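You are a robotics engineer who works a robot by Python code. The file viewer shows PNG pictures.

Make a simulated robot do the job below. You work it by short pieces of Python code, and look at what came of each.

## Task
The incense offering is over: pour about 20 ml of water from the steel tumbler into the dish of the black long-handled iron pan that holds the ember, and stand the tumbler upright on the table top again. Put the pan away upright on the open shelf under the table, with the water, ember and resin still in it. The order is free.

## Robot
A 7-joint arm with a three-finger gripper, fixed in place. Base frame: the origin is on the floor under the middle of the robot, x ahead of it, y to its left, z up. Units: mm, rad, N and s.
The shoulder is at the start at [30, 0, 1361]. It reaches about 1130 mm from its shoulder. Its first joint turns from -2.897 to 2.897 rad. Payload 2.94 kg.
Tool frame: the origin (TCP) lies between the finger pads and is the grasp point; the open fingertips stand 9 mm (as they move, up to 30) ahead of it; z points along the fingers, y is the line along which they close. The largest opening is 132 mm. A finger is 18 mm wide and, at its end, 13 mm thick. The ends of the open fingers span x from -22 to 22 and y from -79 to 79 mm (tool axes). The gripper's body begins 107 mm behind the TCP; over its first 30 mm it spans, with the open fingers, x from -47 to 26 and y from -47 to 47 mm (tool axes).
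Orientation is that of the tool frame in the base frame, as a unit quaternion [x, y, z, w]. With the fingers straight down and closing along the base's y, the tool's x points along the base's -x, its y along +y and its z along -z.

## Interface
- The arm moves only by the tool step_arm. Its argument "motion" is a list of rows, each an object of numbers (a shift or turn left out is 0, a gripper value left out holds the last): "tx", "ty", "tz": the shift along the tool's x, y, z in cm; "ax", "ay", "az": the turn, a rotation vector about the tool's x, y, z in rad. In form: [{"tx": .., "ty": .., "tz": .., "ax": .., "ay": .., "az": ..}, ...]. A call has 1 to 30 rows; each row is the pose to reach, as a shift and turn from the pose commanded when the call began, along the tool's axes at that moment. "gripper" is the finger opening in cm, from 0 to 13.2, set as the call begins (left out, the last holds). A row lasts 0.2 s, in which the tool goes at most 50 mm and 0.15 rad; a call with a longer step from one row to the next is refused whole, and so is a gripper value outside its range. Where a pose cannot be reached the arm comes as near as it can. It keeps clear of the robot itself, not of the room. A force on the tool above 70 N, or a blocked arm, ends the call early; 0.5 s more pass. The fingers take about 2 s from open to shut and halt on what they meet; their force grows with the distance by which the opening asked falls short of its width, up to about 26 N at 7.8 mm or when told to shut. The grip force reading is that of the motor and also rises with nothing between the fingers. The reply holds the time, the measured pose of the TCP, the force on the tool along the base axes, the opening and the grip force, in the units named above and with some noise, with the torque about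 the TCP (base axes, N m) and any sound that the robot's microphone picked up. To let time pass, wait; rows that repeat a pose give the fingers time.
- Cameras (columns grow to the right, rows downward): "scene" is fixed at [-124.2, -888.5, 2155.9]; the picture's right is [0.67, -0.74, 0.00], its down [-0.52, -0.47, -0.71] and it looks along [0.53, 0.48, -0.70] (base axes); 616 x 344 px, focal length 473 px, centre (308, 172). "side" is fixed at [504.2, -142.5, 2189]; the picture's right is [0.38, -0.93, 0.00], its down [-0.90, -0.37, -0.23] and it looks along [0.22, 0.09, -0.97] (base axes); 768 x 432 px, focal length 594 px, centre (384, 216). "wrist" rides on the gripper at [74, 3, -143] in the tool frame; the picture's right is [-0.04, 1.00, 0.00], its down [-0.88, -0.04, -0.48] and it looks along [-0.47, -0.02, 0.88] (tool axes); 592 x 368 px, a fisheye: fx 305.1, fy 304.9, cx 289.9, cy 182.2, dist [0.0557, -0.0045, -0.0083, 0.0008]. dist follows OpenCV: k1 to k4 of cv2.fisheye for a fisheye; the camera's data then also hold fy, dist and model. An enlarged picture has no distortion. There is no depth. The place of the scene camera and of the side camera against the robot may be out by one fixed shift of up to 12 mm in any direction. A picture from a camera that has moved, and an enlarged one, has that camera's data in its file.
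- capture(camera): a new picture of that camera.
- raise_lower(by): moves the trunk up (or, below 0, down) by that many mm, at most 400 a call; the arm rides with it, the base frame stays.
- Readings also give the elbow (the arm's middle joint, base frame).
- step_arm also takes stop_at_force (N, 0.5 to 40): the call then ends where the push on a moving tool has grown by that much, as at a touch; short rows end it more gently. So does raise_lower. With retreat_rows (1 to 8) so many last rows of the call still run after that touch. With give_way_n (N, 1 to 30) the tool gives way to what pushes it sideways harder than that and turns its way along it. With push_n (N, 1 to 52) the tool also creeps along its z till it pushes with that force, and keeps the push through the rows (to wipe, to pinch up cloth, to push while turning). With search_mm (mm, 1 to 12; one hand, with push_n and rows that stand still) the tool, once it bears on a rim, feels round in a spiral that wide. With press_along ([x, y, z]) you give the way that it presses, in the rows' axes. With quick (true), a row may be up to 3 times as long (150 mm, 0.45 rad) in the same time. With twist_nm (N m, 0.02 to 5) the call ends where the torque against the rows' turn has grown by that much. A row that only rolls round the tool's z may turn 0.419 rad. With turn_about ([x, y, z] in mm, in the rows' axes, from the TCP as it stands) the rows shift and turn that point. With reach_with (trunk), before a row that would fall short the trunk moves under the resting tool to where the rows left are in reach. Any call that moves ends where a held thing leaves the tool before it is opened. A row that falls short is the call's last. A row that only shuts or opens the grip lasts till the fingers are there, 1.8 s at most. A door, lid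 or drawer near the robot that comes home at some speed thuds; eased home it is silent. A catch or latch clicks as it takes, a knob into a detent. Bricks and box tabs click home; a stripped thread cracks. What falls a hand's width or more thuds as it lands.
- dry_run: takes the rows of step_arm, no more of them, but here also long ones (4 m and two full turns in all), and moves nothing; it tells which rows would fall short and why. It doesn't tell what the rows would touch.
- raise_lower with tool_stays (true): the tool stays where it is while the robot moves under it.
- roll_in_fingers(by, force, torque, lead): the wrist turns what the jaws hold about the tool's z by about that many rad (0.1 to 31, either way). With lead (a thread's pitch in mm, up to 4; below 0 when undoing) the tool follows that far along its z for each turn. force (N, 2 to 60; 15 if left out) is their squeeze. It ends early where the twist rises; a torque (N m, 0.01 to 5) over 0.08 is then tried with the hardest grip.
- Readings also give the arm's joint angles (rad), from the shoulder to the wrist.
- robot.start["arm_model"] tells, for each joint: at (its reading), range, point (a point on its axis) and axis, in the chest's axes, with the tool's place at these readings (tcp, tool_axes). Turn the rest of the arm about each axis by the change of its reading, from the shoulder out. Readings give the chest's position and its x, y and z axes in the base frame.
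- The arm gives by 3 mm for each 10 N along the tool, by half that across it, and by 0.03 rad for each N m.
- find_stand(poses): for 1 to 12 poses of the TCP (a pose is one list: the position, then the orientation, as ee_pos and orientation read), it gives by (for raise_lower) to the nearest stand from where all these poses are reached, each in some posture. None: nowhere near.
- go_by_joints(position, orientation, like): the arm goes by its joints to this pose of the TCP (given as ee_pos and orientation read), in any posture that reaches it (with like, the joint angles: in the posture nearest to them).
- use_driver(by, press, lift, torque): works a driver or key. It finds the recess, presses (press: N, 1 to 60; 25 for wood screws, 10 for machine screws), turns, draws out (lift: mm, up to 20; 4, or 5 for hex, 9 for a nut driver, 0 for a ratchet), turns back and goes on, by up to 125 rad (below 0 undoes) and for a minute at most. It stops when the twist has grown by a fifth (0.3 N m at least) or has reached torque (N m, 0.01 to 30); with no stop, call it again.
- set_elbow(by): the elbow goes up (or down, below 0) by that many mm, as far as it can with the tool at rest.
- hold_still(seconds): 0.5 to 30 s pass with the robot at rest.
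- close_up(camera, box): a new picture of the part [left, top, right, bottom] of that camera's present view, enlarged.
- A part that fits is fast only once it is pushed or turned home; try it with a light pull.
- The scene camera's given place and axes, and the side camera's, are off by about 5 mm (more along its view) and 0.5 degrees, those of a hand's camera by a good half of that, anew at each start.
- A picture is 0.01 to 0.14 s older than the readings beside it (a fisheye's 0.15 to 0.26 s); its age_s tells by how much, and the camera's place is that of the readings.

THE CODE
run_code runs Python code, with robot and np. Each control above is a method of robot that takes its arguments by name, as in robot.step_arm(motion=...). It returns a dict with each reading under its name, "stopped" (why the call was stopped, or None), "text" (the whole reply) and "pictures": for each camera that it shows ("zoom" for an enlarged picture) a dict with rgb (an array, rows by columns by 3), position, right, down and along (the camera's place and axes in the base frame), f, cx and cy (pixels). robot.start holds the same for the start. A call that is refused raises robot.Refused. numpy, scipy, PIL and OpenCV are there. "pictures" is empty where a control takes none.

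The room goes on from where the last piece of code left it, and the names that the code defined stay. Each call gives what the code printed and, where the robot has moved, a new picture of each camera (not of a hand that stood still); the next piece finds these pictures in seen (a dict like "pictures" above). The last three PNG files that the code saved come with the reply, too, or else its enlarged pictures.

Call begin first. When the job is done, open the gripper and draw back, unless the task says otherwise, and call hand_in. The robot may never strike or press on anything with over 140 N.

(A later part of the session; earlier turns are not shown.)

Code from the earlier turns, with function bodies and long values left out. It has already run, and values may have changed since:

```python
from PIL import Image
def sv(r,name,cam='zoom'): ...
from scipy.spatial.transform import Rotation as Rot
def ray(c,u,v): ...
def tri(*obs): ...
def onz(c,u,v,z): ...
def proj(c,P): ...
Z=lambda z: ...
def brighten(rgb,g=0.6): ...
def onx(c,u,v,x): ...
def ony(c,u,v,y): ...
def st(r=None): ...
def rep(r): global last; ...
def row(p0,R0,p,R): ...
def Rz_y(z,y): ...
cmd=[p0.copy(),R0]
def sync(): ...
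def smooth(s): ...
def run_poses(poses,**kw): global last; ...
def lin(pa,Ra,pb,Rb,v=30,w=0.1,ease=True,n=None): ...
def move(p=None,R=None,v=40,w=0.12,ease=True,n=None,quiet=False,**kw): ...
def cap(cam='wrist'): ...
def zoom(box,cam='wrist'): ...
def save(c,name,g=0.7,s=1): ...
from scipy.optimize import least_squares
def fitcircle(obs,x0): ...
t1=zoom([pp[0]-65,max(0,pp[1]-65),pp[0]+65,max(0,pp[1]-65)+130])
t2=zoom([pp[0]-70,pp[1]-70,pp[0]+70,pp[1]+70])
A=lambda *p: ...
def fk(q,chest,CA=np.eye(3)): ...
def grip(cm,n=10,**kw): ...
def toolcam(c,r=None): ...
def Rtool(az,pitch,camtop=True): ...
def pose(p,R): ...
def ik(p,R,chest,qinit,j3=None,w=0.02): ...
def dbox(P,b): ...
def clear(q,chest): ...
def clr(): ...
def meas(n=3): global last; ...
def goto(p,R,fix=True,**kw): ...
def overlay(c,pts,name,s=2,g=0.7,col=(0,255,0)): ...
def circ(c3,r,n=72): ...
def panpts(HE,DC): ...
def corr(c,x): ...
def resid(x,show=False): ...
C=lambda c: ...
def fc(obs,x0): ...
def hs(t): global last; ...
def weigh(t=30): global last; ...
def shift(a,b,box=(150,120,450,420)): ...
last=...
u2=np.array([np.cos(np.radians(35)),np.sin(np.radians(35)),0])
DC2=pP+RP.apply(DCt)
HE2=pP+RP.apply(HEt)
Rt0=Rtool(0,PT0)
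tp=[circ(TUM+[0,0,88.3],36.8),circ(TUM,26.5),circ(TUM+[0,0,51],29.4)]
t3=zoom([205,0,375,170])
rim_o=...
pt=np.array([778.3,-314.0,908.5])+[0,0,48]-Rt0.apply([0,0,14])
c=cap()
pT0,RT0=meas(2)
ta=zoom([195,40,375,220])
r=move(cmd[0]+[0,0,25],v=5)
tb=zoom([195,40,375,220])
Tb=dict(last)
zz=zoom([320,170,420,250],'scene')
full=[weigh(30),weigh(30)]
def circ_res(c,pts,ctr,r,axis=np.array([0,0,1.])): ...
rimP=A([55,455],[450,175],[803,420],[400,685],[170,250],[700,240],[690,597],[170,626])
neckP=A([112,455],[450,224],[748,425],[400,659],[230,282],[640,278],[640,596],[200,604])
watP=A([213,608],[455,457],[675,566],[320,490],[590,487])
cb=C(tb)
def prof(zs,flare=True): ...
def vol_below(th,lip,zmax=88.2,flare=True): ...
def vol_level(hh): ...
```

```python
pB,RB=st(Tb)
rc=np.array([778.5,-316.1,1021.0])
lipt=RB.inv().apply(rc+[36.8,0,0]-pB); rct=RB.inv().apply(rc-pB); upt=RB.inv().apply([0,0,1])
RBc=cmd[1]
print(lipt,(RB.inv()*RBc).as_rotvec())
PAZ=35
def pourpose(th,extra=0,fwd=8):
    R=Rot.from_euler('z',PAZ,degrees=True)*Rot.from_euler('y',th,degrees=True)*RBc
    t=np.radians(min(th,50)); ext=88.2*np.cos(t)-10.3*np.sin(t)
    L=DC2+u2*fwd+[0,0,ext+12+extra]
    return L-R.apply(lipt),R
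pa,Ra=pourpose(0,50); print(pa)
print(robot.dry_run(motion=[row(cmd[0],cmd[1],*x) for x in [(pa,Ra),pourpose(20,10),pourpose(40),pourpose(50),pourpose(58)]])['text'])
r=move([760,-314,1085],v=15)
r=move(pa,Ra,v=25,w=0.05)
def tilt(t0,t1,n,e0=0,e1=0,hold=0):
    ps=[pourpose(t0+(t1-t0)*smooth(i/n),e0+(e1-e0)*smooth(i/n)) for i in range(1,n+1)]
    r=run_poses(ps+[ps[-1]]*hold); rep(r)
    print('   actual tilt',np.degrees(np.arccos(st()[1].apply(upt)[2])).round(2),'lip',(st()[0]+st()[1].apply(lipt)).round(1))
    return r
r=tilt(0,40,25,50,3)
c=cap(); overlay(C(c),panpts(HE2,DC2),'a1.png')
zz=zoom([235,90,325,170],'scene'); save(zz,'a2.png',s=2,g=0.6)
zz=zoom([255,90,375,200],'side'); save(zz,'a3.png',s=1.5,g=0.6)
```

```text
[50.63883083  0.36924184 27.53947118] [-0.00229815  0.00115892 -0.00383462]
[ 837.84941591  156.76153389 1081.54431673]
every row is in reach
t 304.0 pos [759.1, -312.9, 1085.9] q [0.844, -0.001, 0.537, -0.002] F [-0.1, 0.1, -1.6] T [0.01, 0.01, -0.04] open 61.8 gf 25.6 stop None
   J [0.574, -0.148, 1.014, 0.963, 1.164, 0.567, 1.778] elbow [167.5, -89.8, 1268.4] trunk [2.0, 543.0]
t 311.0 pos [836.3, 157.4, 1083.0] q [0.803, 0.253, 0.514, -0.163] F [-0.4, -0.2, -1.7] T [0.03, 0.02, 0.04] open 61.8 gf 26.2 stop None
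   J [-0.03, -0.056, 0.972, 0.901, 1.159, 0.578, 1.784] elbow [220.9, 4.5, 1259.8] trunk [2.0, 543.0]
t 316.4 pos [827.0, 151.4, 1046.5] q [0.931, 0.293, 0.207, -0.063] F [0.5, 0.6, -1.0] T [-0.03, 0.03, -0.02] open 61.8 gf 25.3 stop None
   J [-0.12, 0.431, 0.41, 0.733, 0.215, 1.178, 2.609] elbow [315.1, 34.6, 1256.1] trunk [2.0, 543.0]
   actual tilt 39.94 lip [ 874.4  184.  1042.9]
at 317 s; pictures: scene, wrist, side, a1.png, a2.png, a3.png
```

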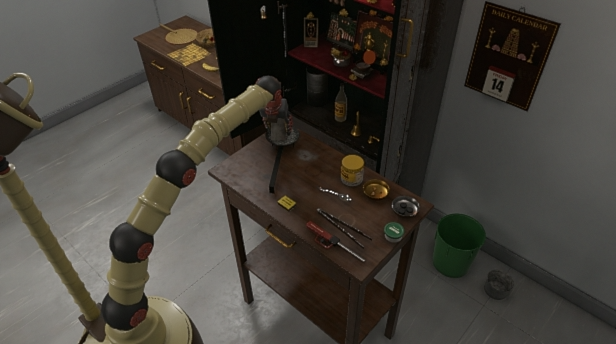

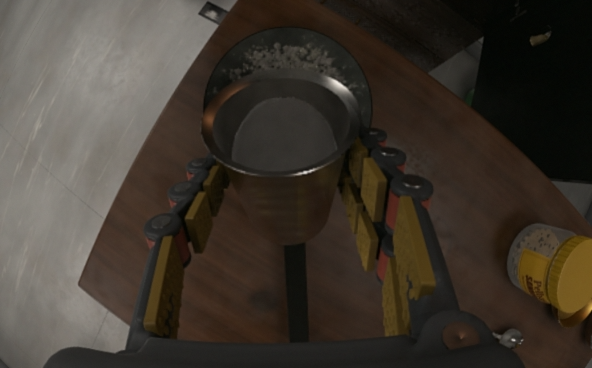

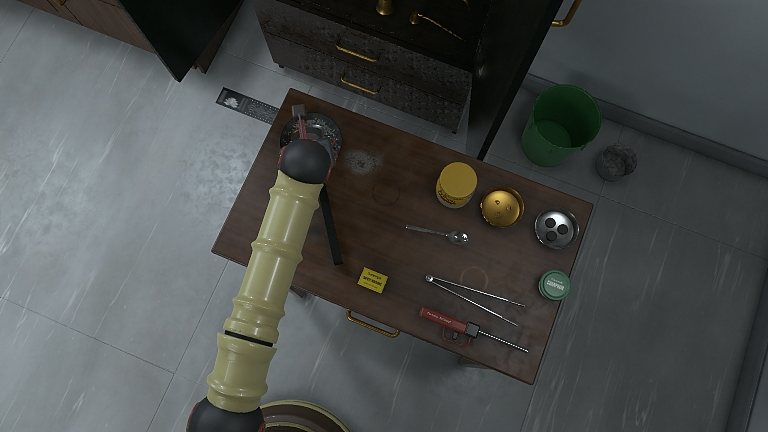

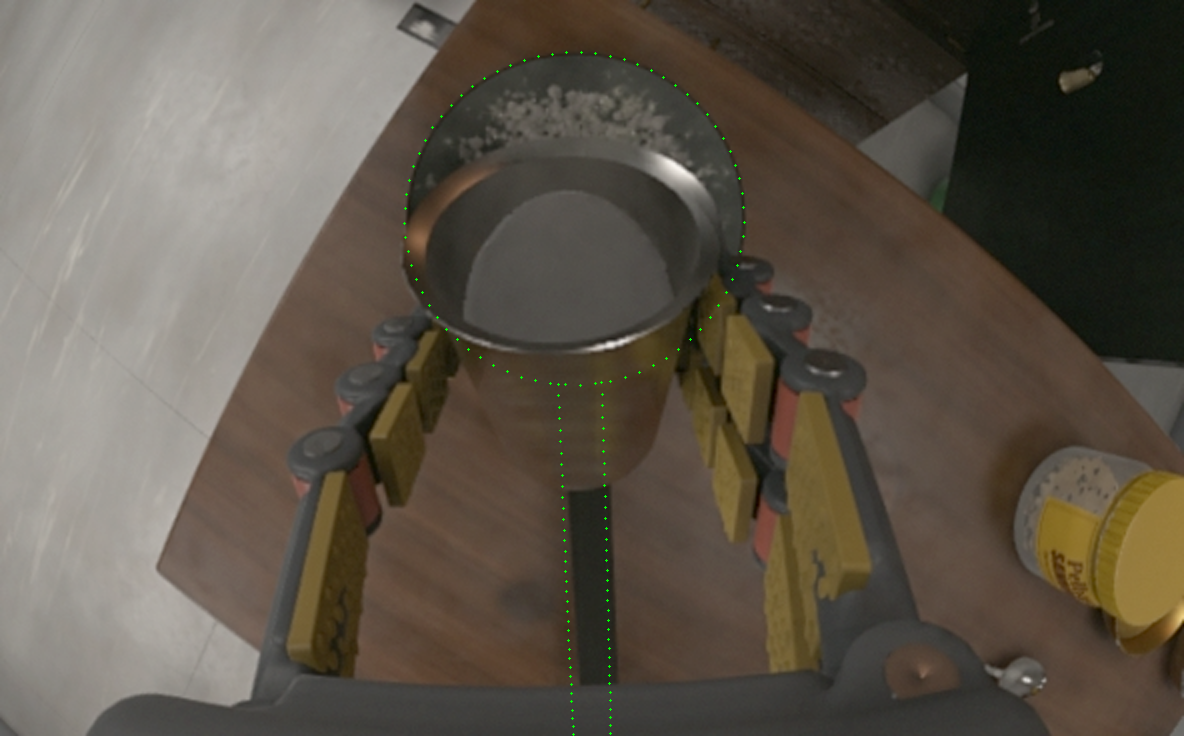

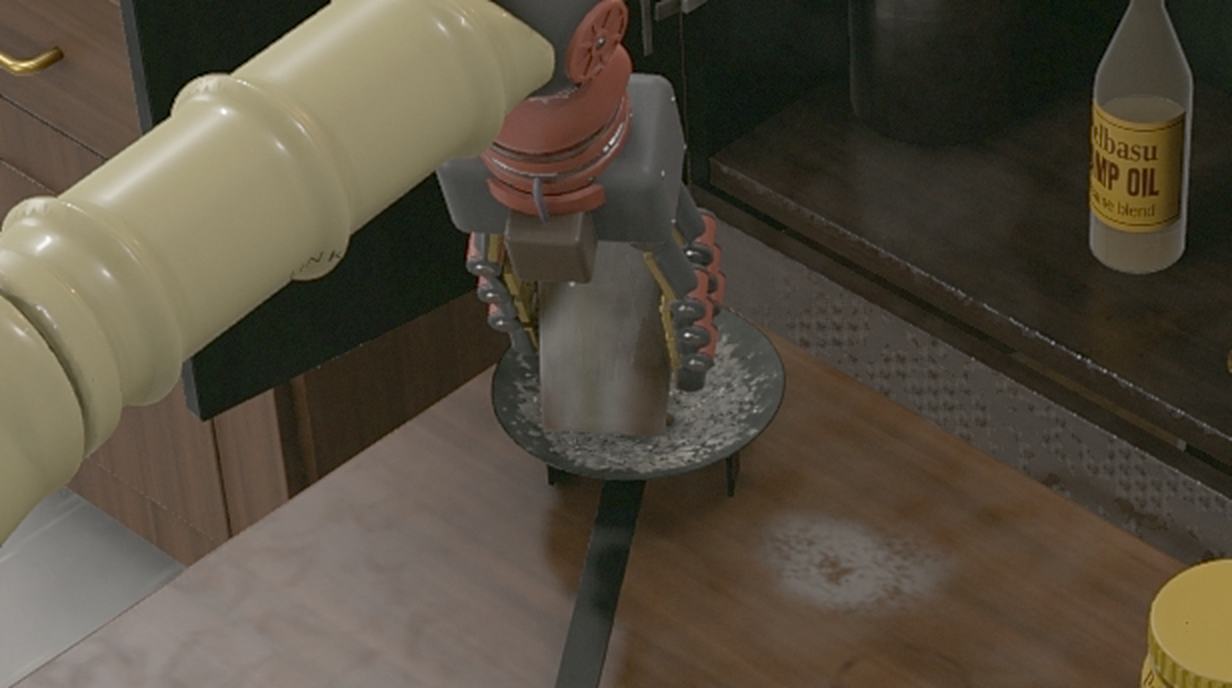

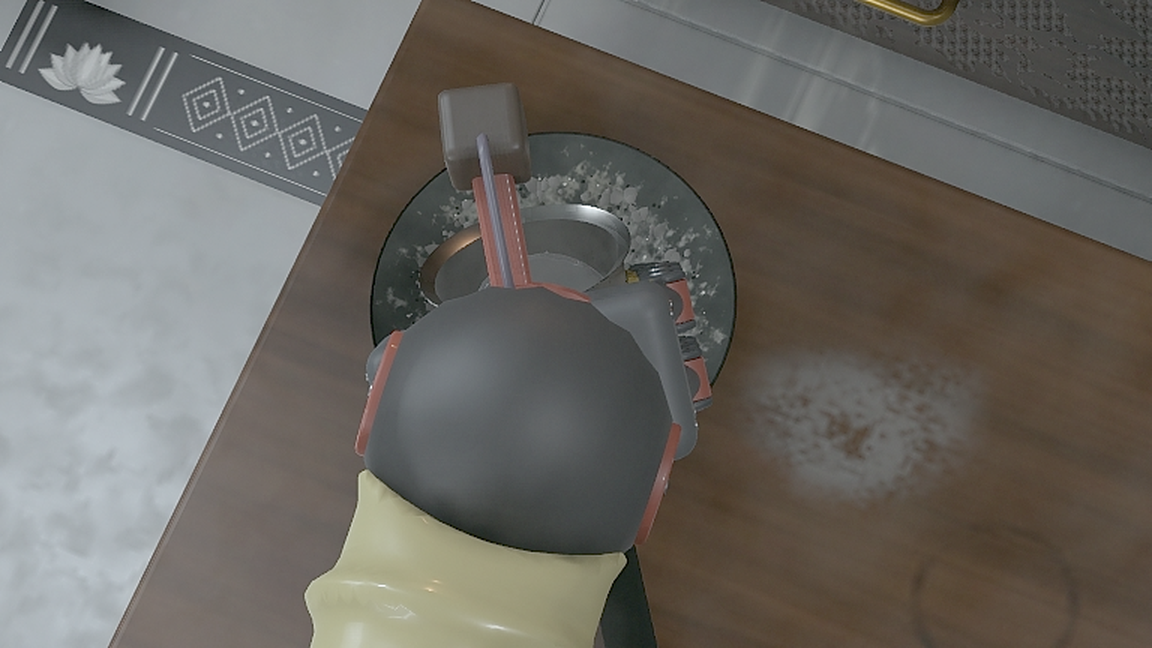

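```python
LB=[205,20,365,180]
r=tilt(40,45,8,3,0,hold=3)
q1=zoom(LB); save(q1,'a1.png',s=1.3)
r=tilt(45,48,6,hold=3)
q2=zoom(LB); save(q2,'a2.png',s=1.3); print(r['text'])
```

```text
t 319.3 pos [828.2, 151.6, 1044.2] q [0.939, 0.298, 0.165, -0.052] F [-0.1, 0.2, -1.8] T [0.0, -0.01, -0.01] open 61.8 gf 25.6 stop None
   J [-0.134, 0.534, 0.335, 0.651, 0.162, 1.307, 2.644] elbow [339.3, 40.9, 1240.2] trunk [2.0, 543.0]
   actual tilt 45.01 lip [ 875.   184.2 1035.6]
t 321.6 pos [828.7, 152.0, 1041.7] q [0.943, 0.298, 0.142, -0.043] F [0.1, 0.0, -0.7] T [0.03, -0.03, -0.01] open 61.8 gf 25.8 stop None
   J [-0.143, 0.597, 0.286, 0.6, 0.133, 1.384, 2.663] elbow [352.5, 49.2, 1230.8] trunk [2.0, 543.0]
   actual tilt 47.87 lip [ 875.2  184.1 1030.2]
clock: 321.6
ee_pos: [828.7, 152.0, 1041.7]
orientation: [0.943, 0.298, 0.142, -0.043]
contact_force: [0.1, 0.0, -0.7]
mean force: [0.44, 0.08, -1.99]
torque: [0.03, -0.03, -0.01]
opening: 61.8
grip_force: 25.8
joint angles: [-0.143, 0.597, 0.286, 0.6, 0.133, 1.384, 2.663]
elbow: [352.5, 49.2, 1230.8]
joints allow a turn about the tool's z of: [0.349, -5.585]
trunk travel left (down, up): [2.0, 543.0]
chest position: [5.7, 1.6, 933.1]
chest axes: [[1.0, 0.0, -0.0065], [0.0, 1.0, -0.0018], [0.0065, 0.0018, 1.0]]
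at 322 s; pictures: scene, wrist, side, a1.png, a2.png
```

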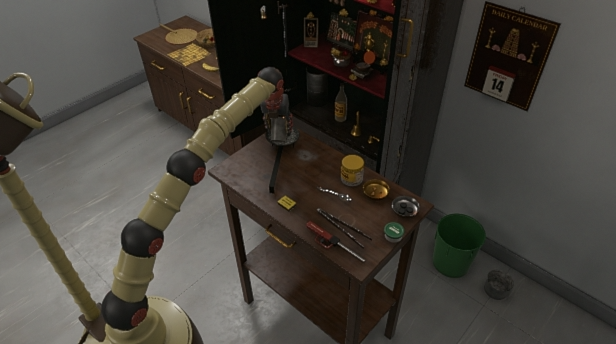

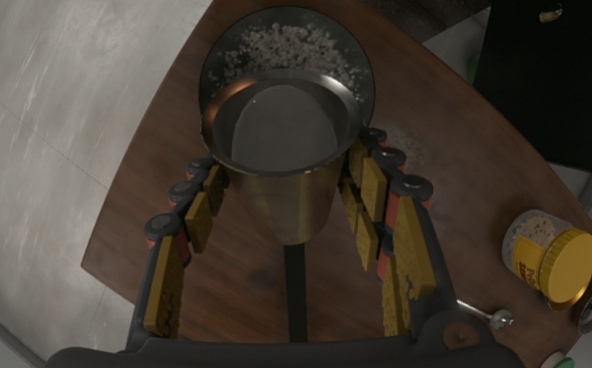

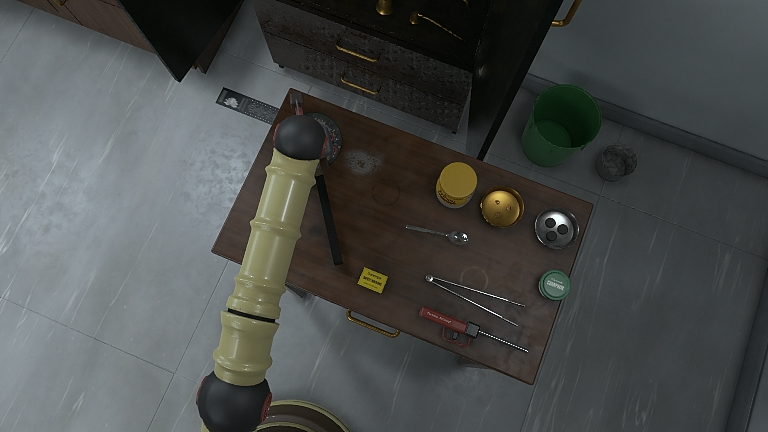

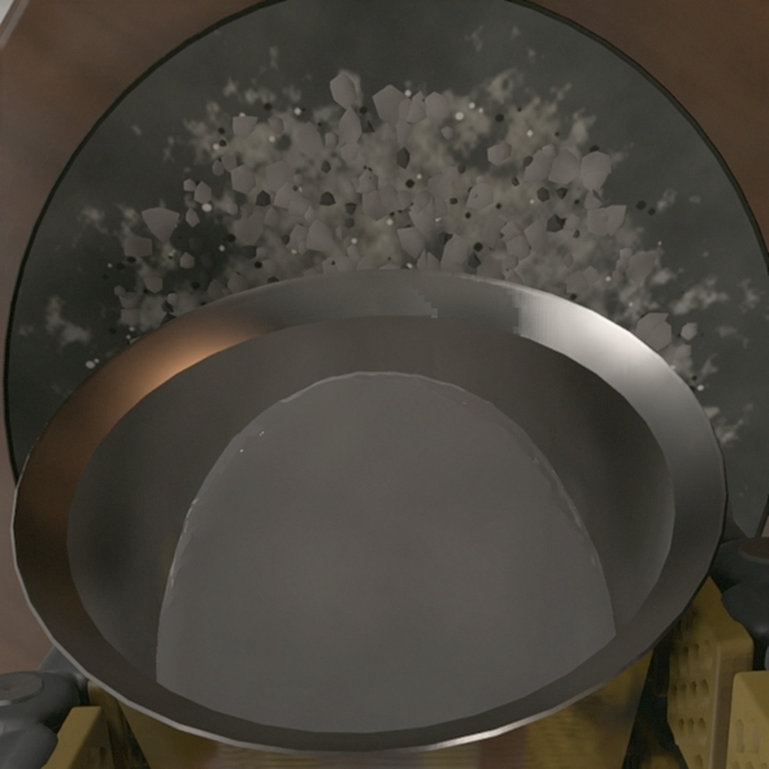

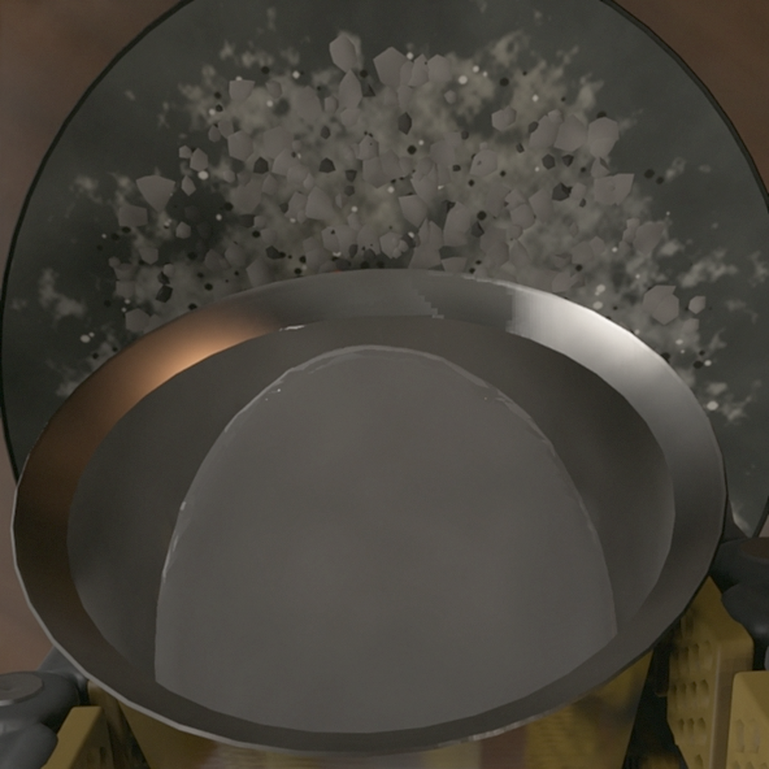

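```python
r=tilt(48,53.5,7)
q3=zoom(LB); save(q3,'a1.png',s=1.3)
r=robot.hold_still(seconds=1.0); print(r['text'])
q4=zoom(LB); save(q4,'a2.png',s=1.3)
r=robot.hold_still(seconds=3.0); last=r; print(r['mean force'])
q5=zoom(LB); save(q5,'a3.png',s=1.3)
```

```text
t 325.0 pos [829.1, 153.7, 1044.3] q [0.949, 0.3, 0.096, -0.03] F [-0.3, -0.6, -1.6] T [-0.01, -0.02, -0.01] open 61.8 gf 25.8 stop None
   J [-0.159, 0.771, 0.15, 0.459, 0.087, 1.573, 2.697] elbow [385.9, 57.5, 1194.5] trunk [2.0, 543.0]
   actual tilt 53.39 lip [ 874.4  185.1 1027.4]
clock: 327.4
ee_pos: [828.8, 153.7, 1044.2]
orientation: [0.949, 0.3, 0.095, -0.03]
contact_force: [0.1, -0.6, -1.7]
mean force: [-0.06, -0.14, -1.5]
torque: [0.01, -0.03, 0.01]
opening: 61.8
grip_force: 26.3
joint angles: [-0.159, 0.77, 0.152, 0.463, 0.087, 1.573, 2.697]
elbow: [381.2, 55.7, 1195.0]
trunk travel left (down, up): [2.0, 543.0]
chest position: [6.0, 1.7, 933.1]
chest axes: [[1.0, 0.0, -0.0067], [0.0, 1.0, -0.002], [0.0067, 0.002, 1.0]]
[-0.04, 0.03, -1.47]
at 331 s; pictures: scene, wrist, side, a1.png, a2.png, a3.png
```

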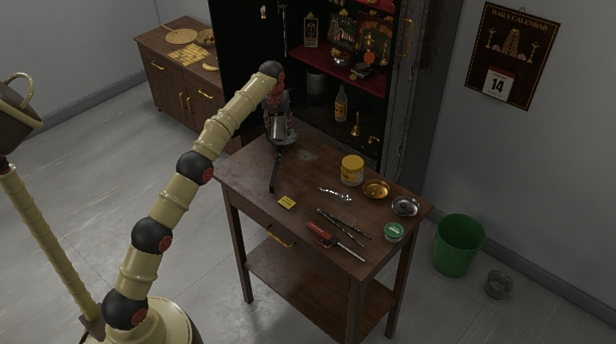

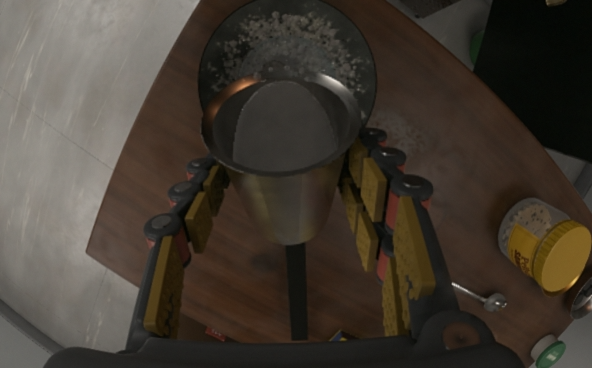

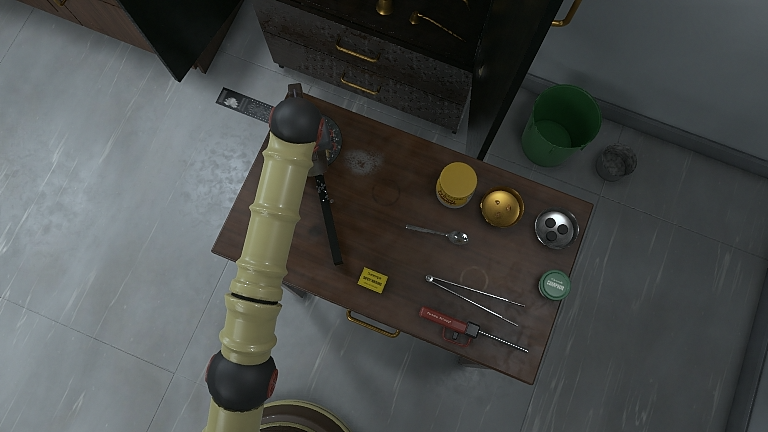

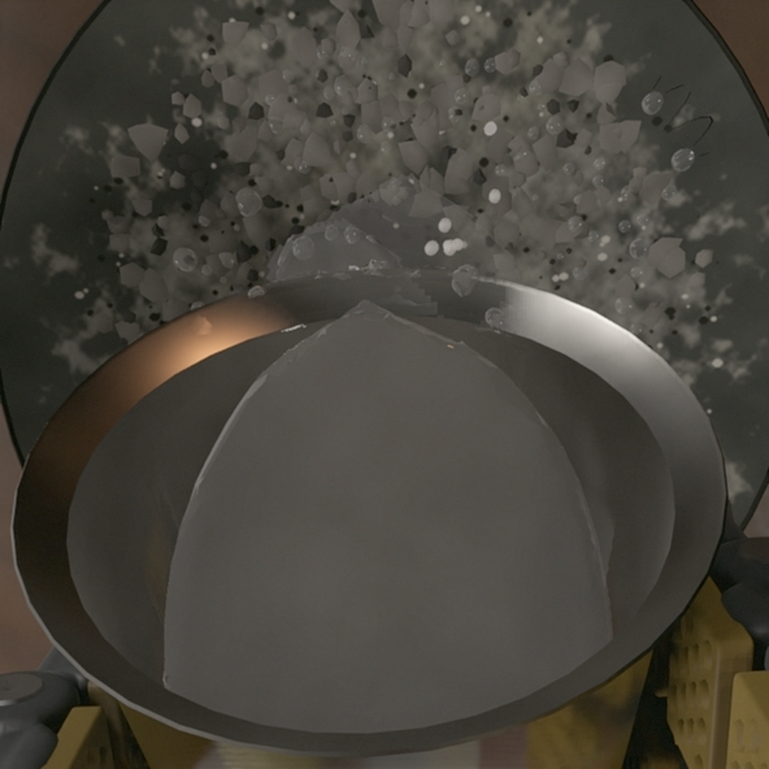

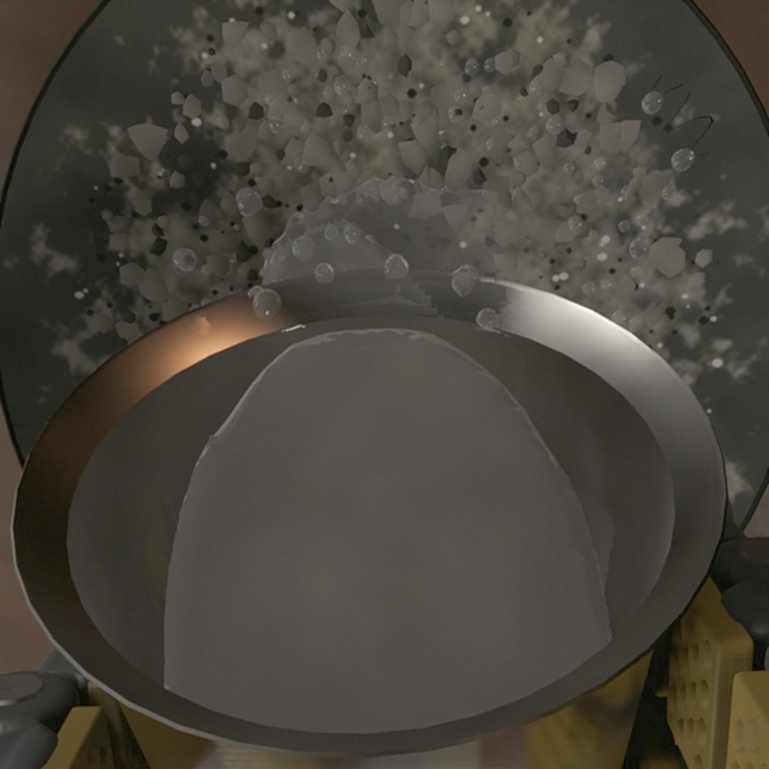

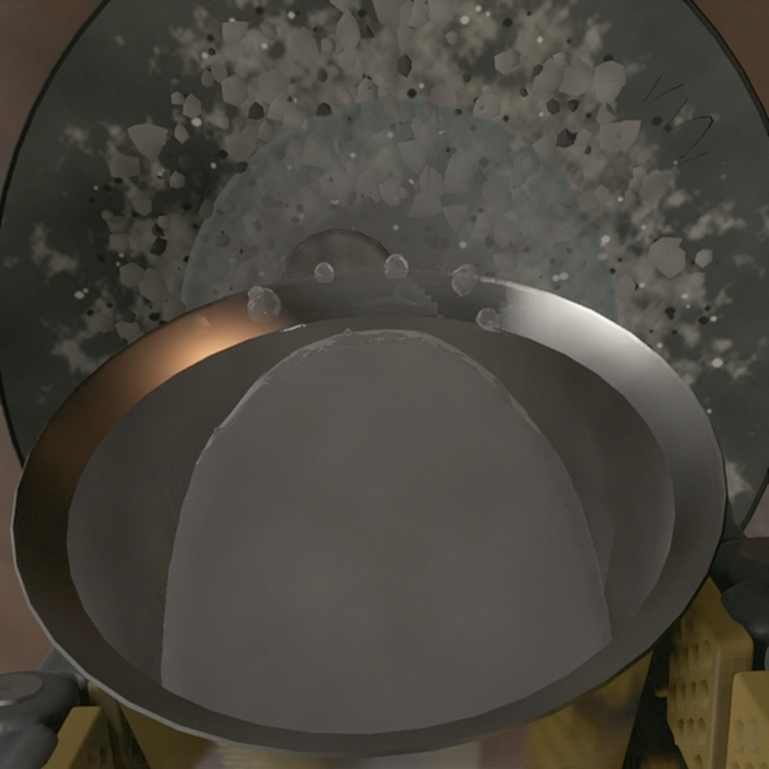

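```python
zz=zoom([285,150,365,220],'side'); save(zz,'a1.png',s=1.5,g=0.6)
r=tilt(53.5,40,10,0,3)
r=tilt(40,0,20,3,50)
r=move(cmd[0]+[0,-110,0],v=20)
wa=[weigh(30)]
tc=zoom([195,40,375,220]); save(tc,'a2.png',s=1.5); Tc=dict(last)
zz=zoom([270,105,370,215],'side'); save(zz,'a3.png',s=1.8,g=0.6)
```

```text
t 334.2 pos [827.3, 149.5, 1047.0] q [0.931, 0.295, 0.206, -0.066] F [0.1, 0.2, -1.3] T [0.05, 0.01, 0.02] open 61.8 gf 26.0 stop None
   J [-0.119, 0.44, 0.4, 0.733, 0.22, 1.182, 2.602] elbow [316.5, 32.6, 1252.5] trunk [2.0, 543.0]
   actual tilt 39.96 lip [ 874.5  182.3 1043.4]
t 338.9 pos [836.0, 157.3, 1082.7] q [0.804, 0.254, 0.512, -0.163] F [0.5, -0.7, -1.6] T [0.01, 0.04, -0.01] open 61.8 gf 26.0 stop None
   J [-0.028, -0.052, 0.969, 0.901, 1.154, 0.581, 1.787] elbow [222.7, 3.5, 1259.8] trunk [2.0, 543.0]
   actual tilt 0.16 lip [ 874.2  183.6 1117. ]
t 341.2 pos [836.1, 47.3, 1084.6] q [0.804, 0.254, 0.512, -0.163] F [-0.1, -0.4, -1.4] T [-0.04, 0.0, 0.01] open 61.8 gf 25.6 stop None
   J [0.154, -0.028, 0.953, 0.881, 1.189, 0.747, 1.688] elbow [226.9, -30.1, 1259.6] trunk [2.0, 543.0]
weigh 30 [0.0, 0.0, -1.55] T [-0.05, -0.02, 0.01] pos [835.5, 45.8, 1084.8] t 371.2
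at 371 s; pictures: scene, wrist, side, a1.png, a2.png, a3.png
```

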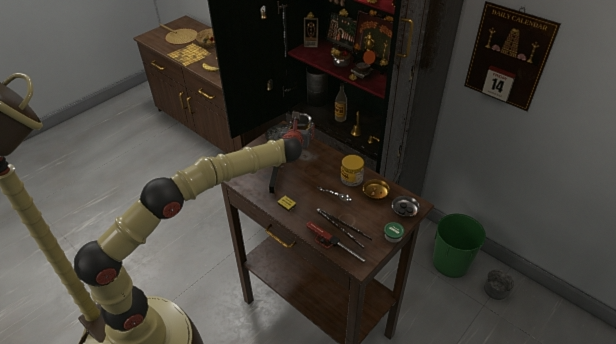

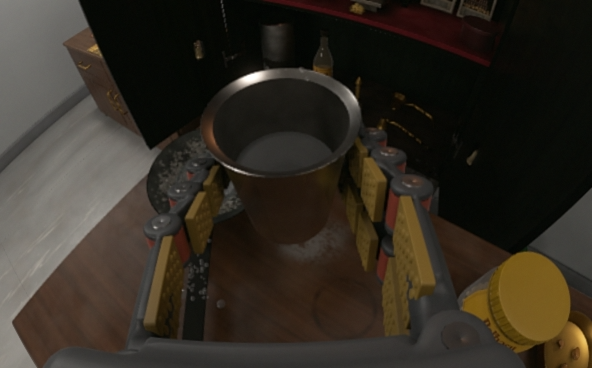

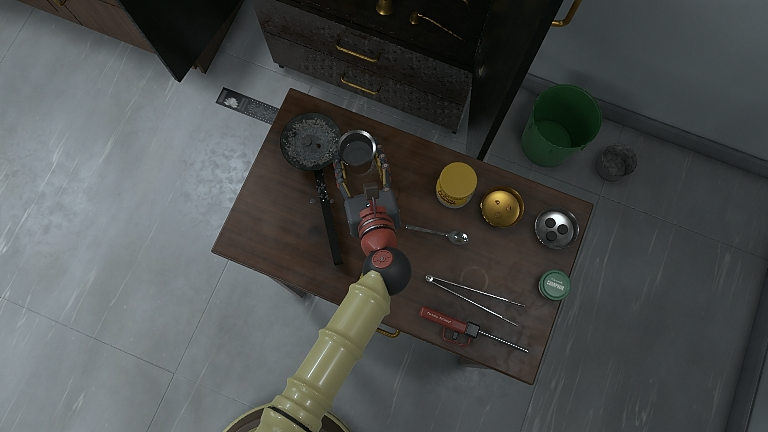

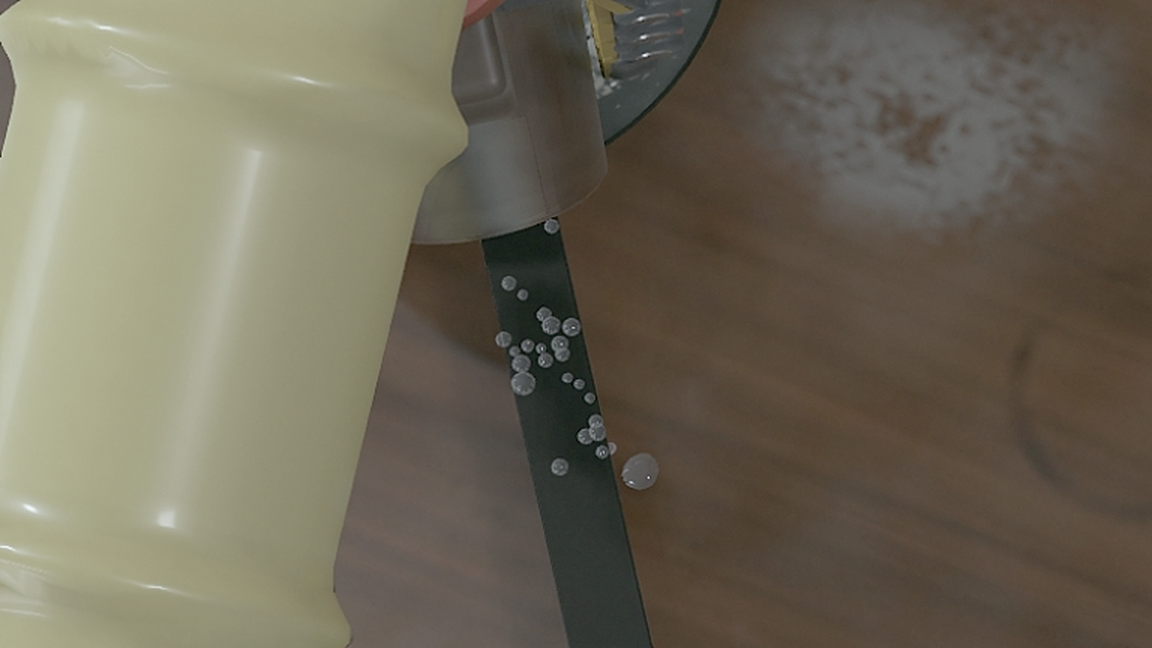

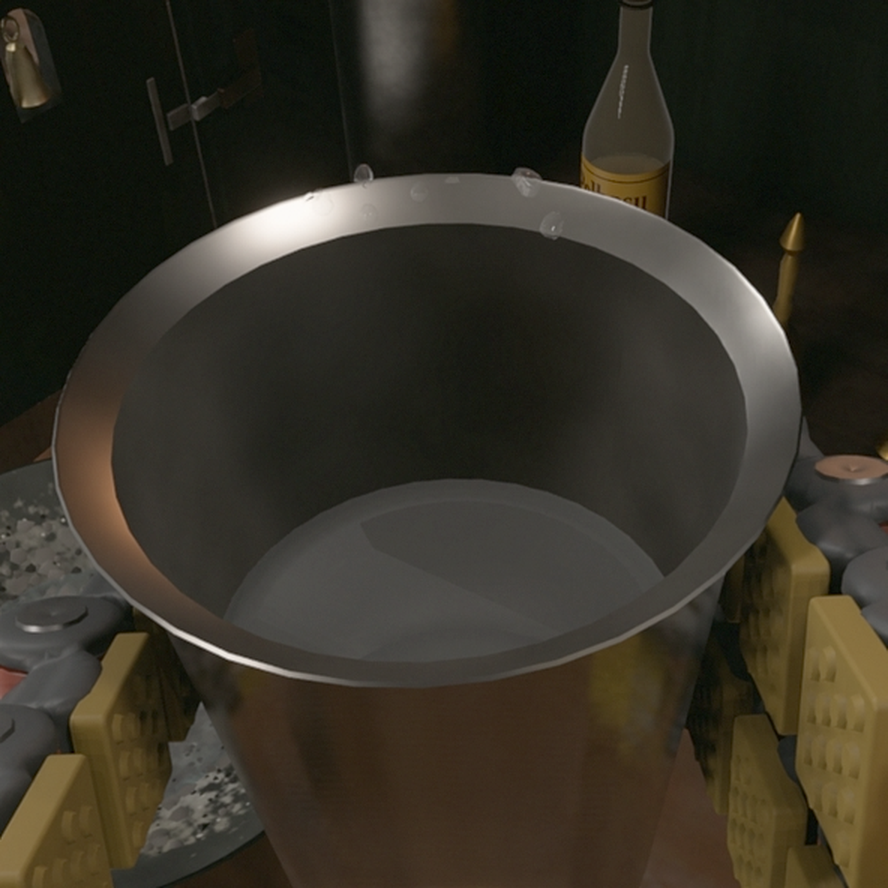

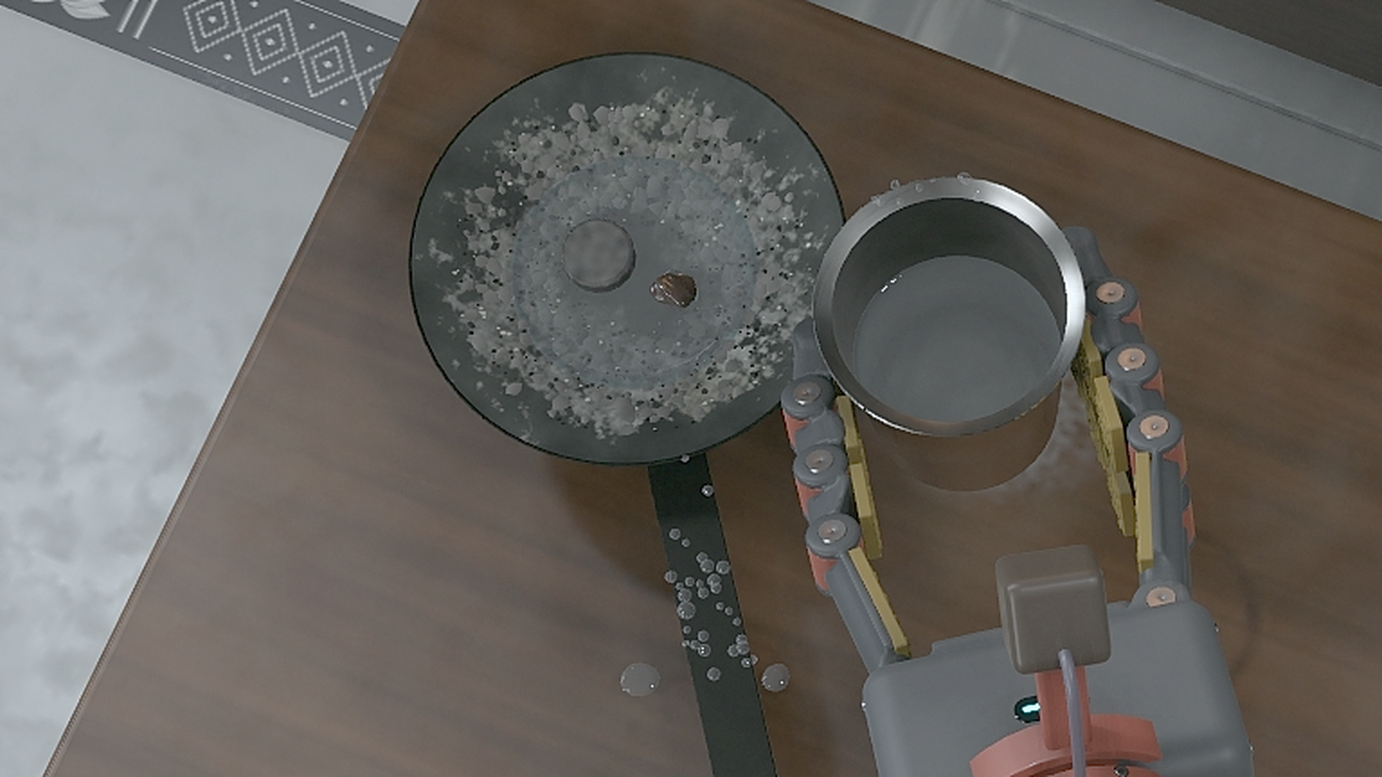

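```python
wa.append(weigh(30))
def level(c,rimP,watP,guess):
    cb=C(c)
    s=least_squares(lambda x:circ_res(cb,rimP,x,36.8),guess); rc_=s.x
    s2_=least_squares(lambda x:circ_res(cb,watP,rc_-[0,0,x[0]],29.27-0.068*(x[0]-36.86)),[40]); print('rim',rc_.round(1),'depth',s2_.x.round(2),s2_.fun.round(2)); return s2_.x[0]
d0=level(tb,rimP,watP,[779,-315,1021])
pc,Rc=st(Tc)
d1=level(tc,A([52,455],[450,174],[802,420],[400,687],[170,248],[700,241],[690,599],[170,628]),A([225,618],[455,479],[664,576],[330,508],[580,506]),pc+Rc.apply(rct))
print('poured by level',(d1-d0)*np.pi*29.1**2/1000,'by weight',(np.mean(wa)-np.mean(full))/9.81*1000)
print(zz['rgb'].shape)
Z2=zz
for uu,vv in [(514,275),(757,270),(635,156),(635,389),(410,260),(630,53),(625,466)]: print(onz(Z2,uu/1.8,vv/1.8,935))
```

```text
weigh 30 [-0.01, 0.03, -1.53] T [-0.03, 0.02, 0.0] pos [835.6, 45.8, 1084.8] t 401.2
rim [ 778.2 -316.1 1021.2] depth [36.87] [-0.44  0.01  0.4  -0.21  0.24]
rim [ 842.5   51.5 1118.2] depth [40.55] [-0.86  0.1   0.53 -0.18  0.25]
poured by level 9.813988358476216 by weight 14.271151885830774
(432, 768, 3)
[862.3 219.5 935. ]
[893.  148.9 935. ]
[913.6 200.3 935. ]
[842.  168.6 935. ]
[854.4 252.1 935. ]
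[945.3 216.1 935. ]
[817.6 161.2 935. ]
at 401 s; pictures: scene, wrist, side
```

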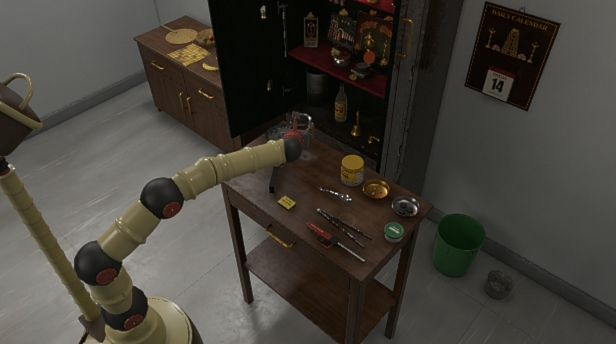

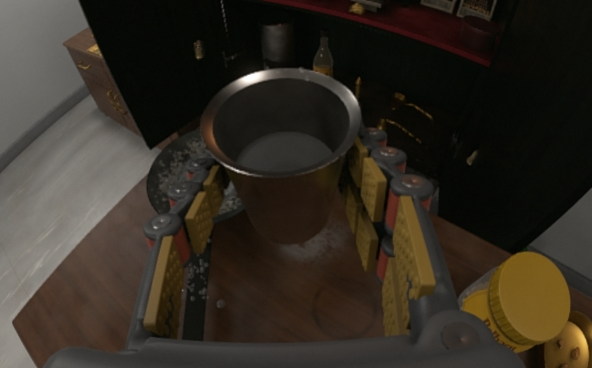

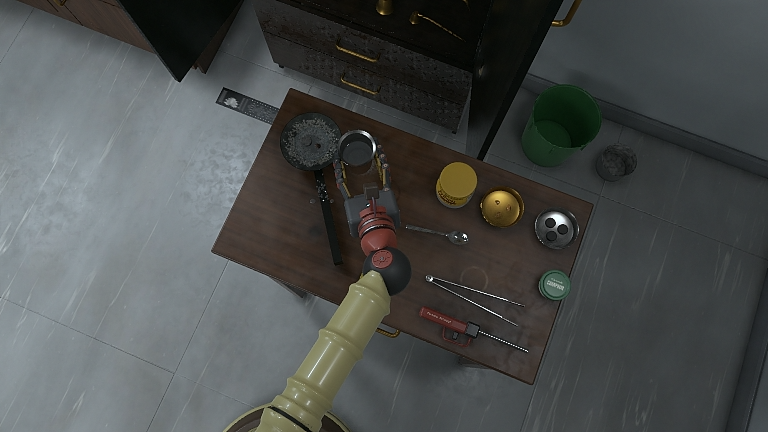

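```python
def enh(c,box):
    a=c['rgb'][box[1]:box[3],box[0]:box[2]].astype(float).mean(2);lo,hi=np.percentile(a,[15,85]);return np.clip((a-lo)/(hi-lo+1e-6)*200+20,0,255).astype(np.uint8)
bx=(130,280,470,450)
Image.fromarray(np.vstack([enh(tb,bx),enh(tc,bx)])).resize((1020,1020),Image.BICUBIC).save('a1.png')
bott=RB.inv().apply(rc+[26.5,0,-88.2]-pB)
def pp2(th,dz=0):
    R=Rot.from_euler('z',PAZ,degrees=True)*Rot.from_euler('y',th,degrees=True)*RBc
    B=DC2-u2*50; B[2]=964+dz
    return B-R.apply(bott),R
def tilt2(t0,t1,n,e0=0,e1=0,hold=0,**kw):
    ps=[pp2(t0+(t1-t0)*smooth(i/n),e0+(e1-e0)*smooth(i/n)) for i in range(1,n+1)]
    r=run_poses(ps+[ps[-1]]*hold,**kw); rep(r)
    p,R=st()
    print('   actual tilt',np.degrees(np.arccos(R.apply(upt)[2])).round(2),'lip',(p+R.apply(lipt)).round(1),'foot',(p+R.apply(bott)).round(1),'lip fwd',((p+R.apply(lipt)-DC2)@u2).round(1))
    return r
print(robot.dry_run(motion=[row(cmd[0],cmd[1],*x) for x in [pourpose(0,50),pourpose(40,3),pp2(48,15),pp2(48),pp2(58)]])['text'])
r=move(*pourpose(0,50),v=20)
r=tilt(0,40,25,50,3)
r=move(*pp2(48,16),v=5,w=0.03)
r=tilt2(48,48,10,16,0,stop_at_force=2.5)
q6=zoom([195,0,375,180]); save(q6,'a2.png',s=1.3)
zz=zoom([250,105,320,165],'scene'); save(zz,'a3.png',s=2,g=0.6)
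```

```text
would fall short: row 5 (row 5: the arm is stretched; short by 4.0 mm and 0.052 rad; the last pose is in reach with the trunk moved by 50.0 mm; with reach_with the robot looks for a place from which the rows are in reach)
t 403.3 pos [836.5, 158.5, 1082.5] q [0.805, 0.254, 0.511, -0.162] F [0.1, 0.4, -1.7] T [-0.01, 0.01, 0.0] open 61.7 gf 25.2 stop None
   J [-0.028, -0.045, 0.956, 0.906, 1.154, 0.581, 1.787] elbow [221.3, 6.1, 1257.9] trunk [2.0, 543.0]
t 408.6 pos [827.3, 150.1, 1045.7] q [0.931, 0.294, 0.207, -0.064] F [0.4, 0.7, -1.6] T [0.03, -0.02, 0.04] open 61.7 gf 26.1 stop None
   J [-0.122, 0.429, 0.408, 0.74, 0.216, 1.173, 2.606] elbow [312.5, 34.6, 1255.0] trunk [2.0, 543.0]
   actual tilt 39.91 lip [ 874.6  182.8 1042.2]
t 410.7 pos [838.9, 159.2, 1044.8] q [0.943, 0.298, 0.143, -0.044] F [0.0, 0.0, -1.4] T [-0.01, 0.01, -0.03] open 61.7 gf 25.9 stop None
   J [-0.154, 0.663, 0.239, 0.546, 0.129, 1.415, 2.681] elbow [364.8, 50.1, 1216.5] trunk [2.0, 543.0]
t 413.3 pos [841.0, 161.0, 1030.9] q [0.943, 0.298, 0.143, -0.044] F [-0.1, -0.2, -2.5] T [0.01, 0.01, 0.0] open 61.7 gf 26.1 stop None
   J [-0.154, 0.651, 0.262, 0.569, 0.131, 1.382, 2.677] elbow [362.8, 52.2, 1214.1] trunk [2.0, 543.0]
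   actual tilt 47.73 lip [ 887.5  193.1 1019.6] foot [828.7 151.3 967.9] lip fwd 23.2
at 414 s; pictures: scene, wrist, side, a1.png, a2.png, a3.png
```

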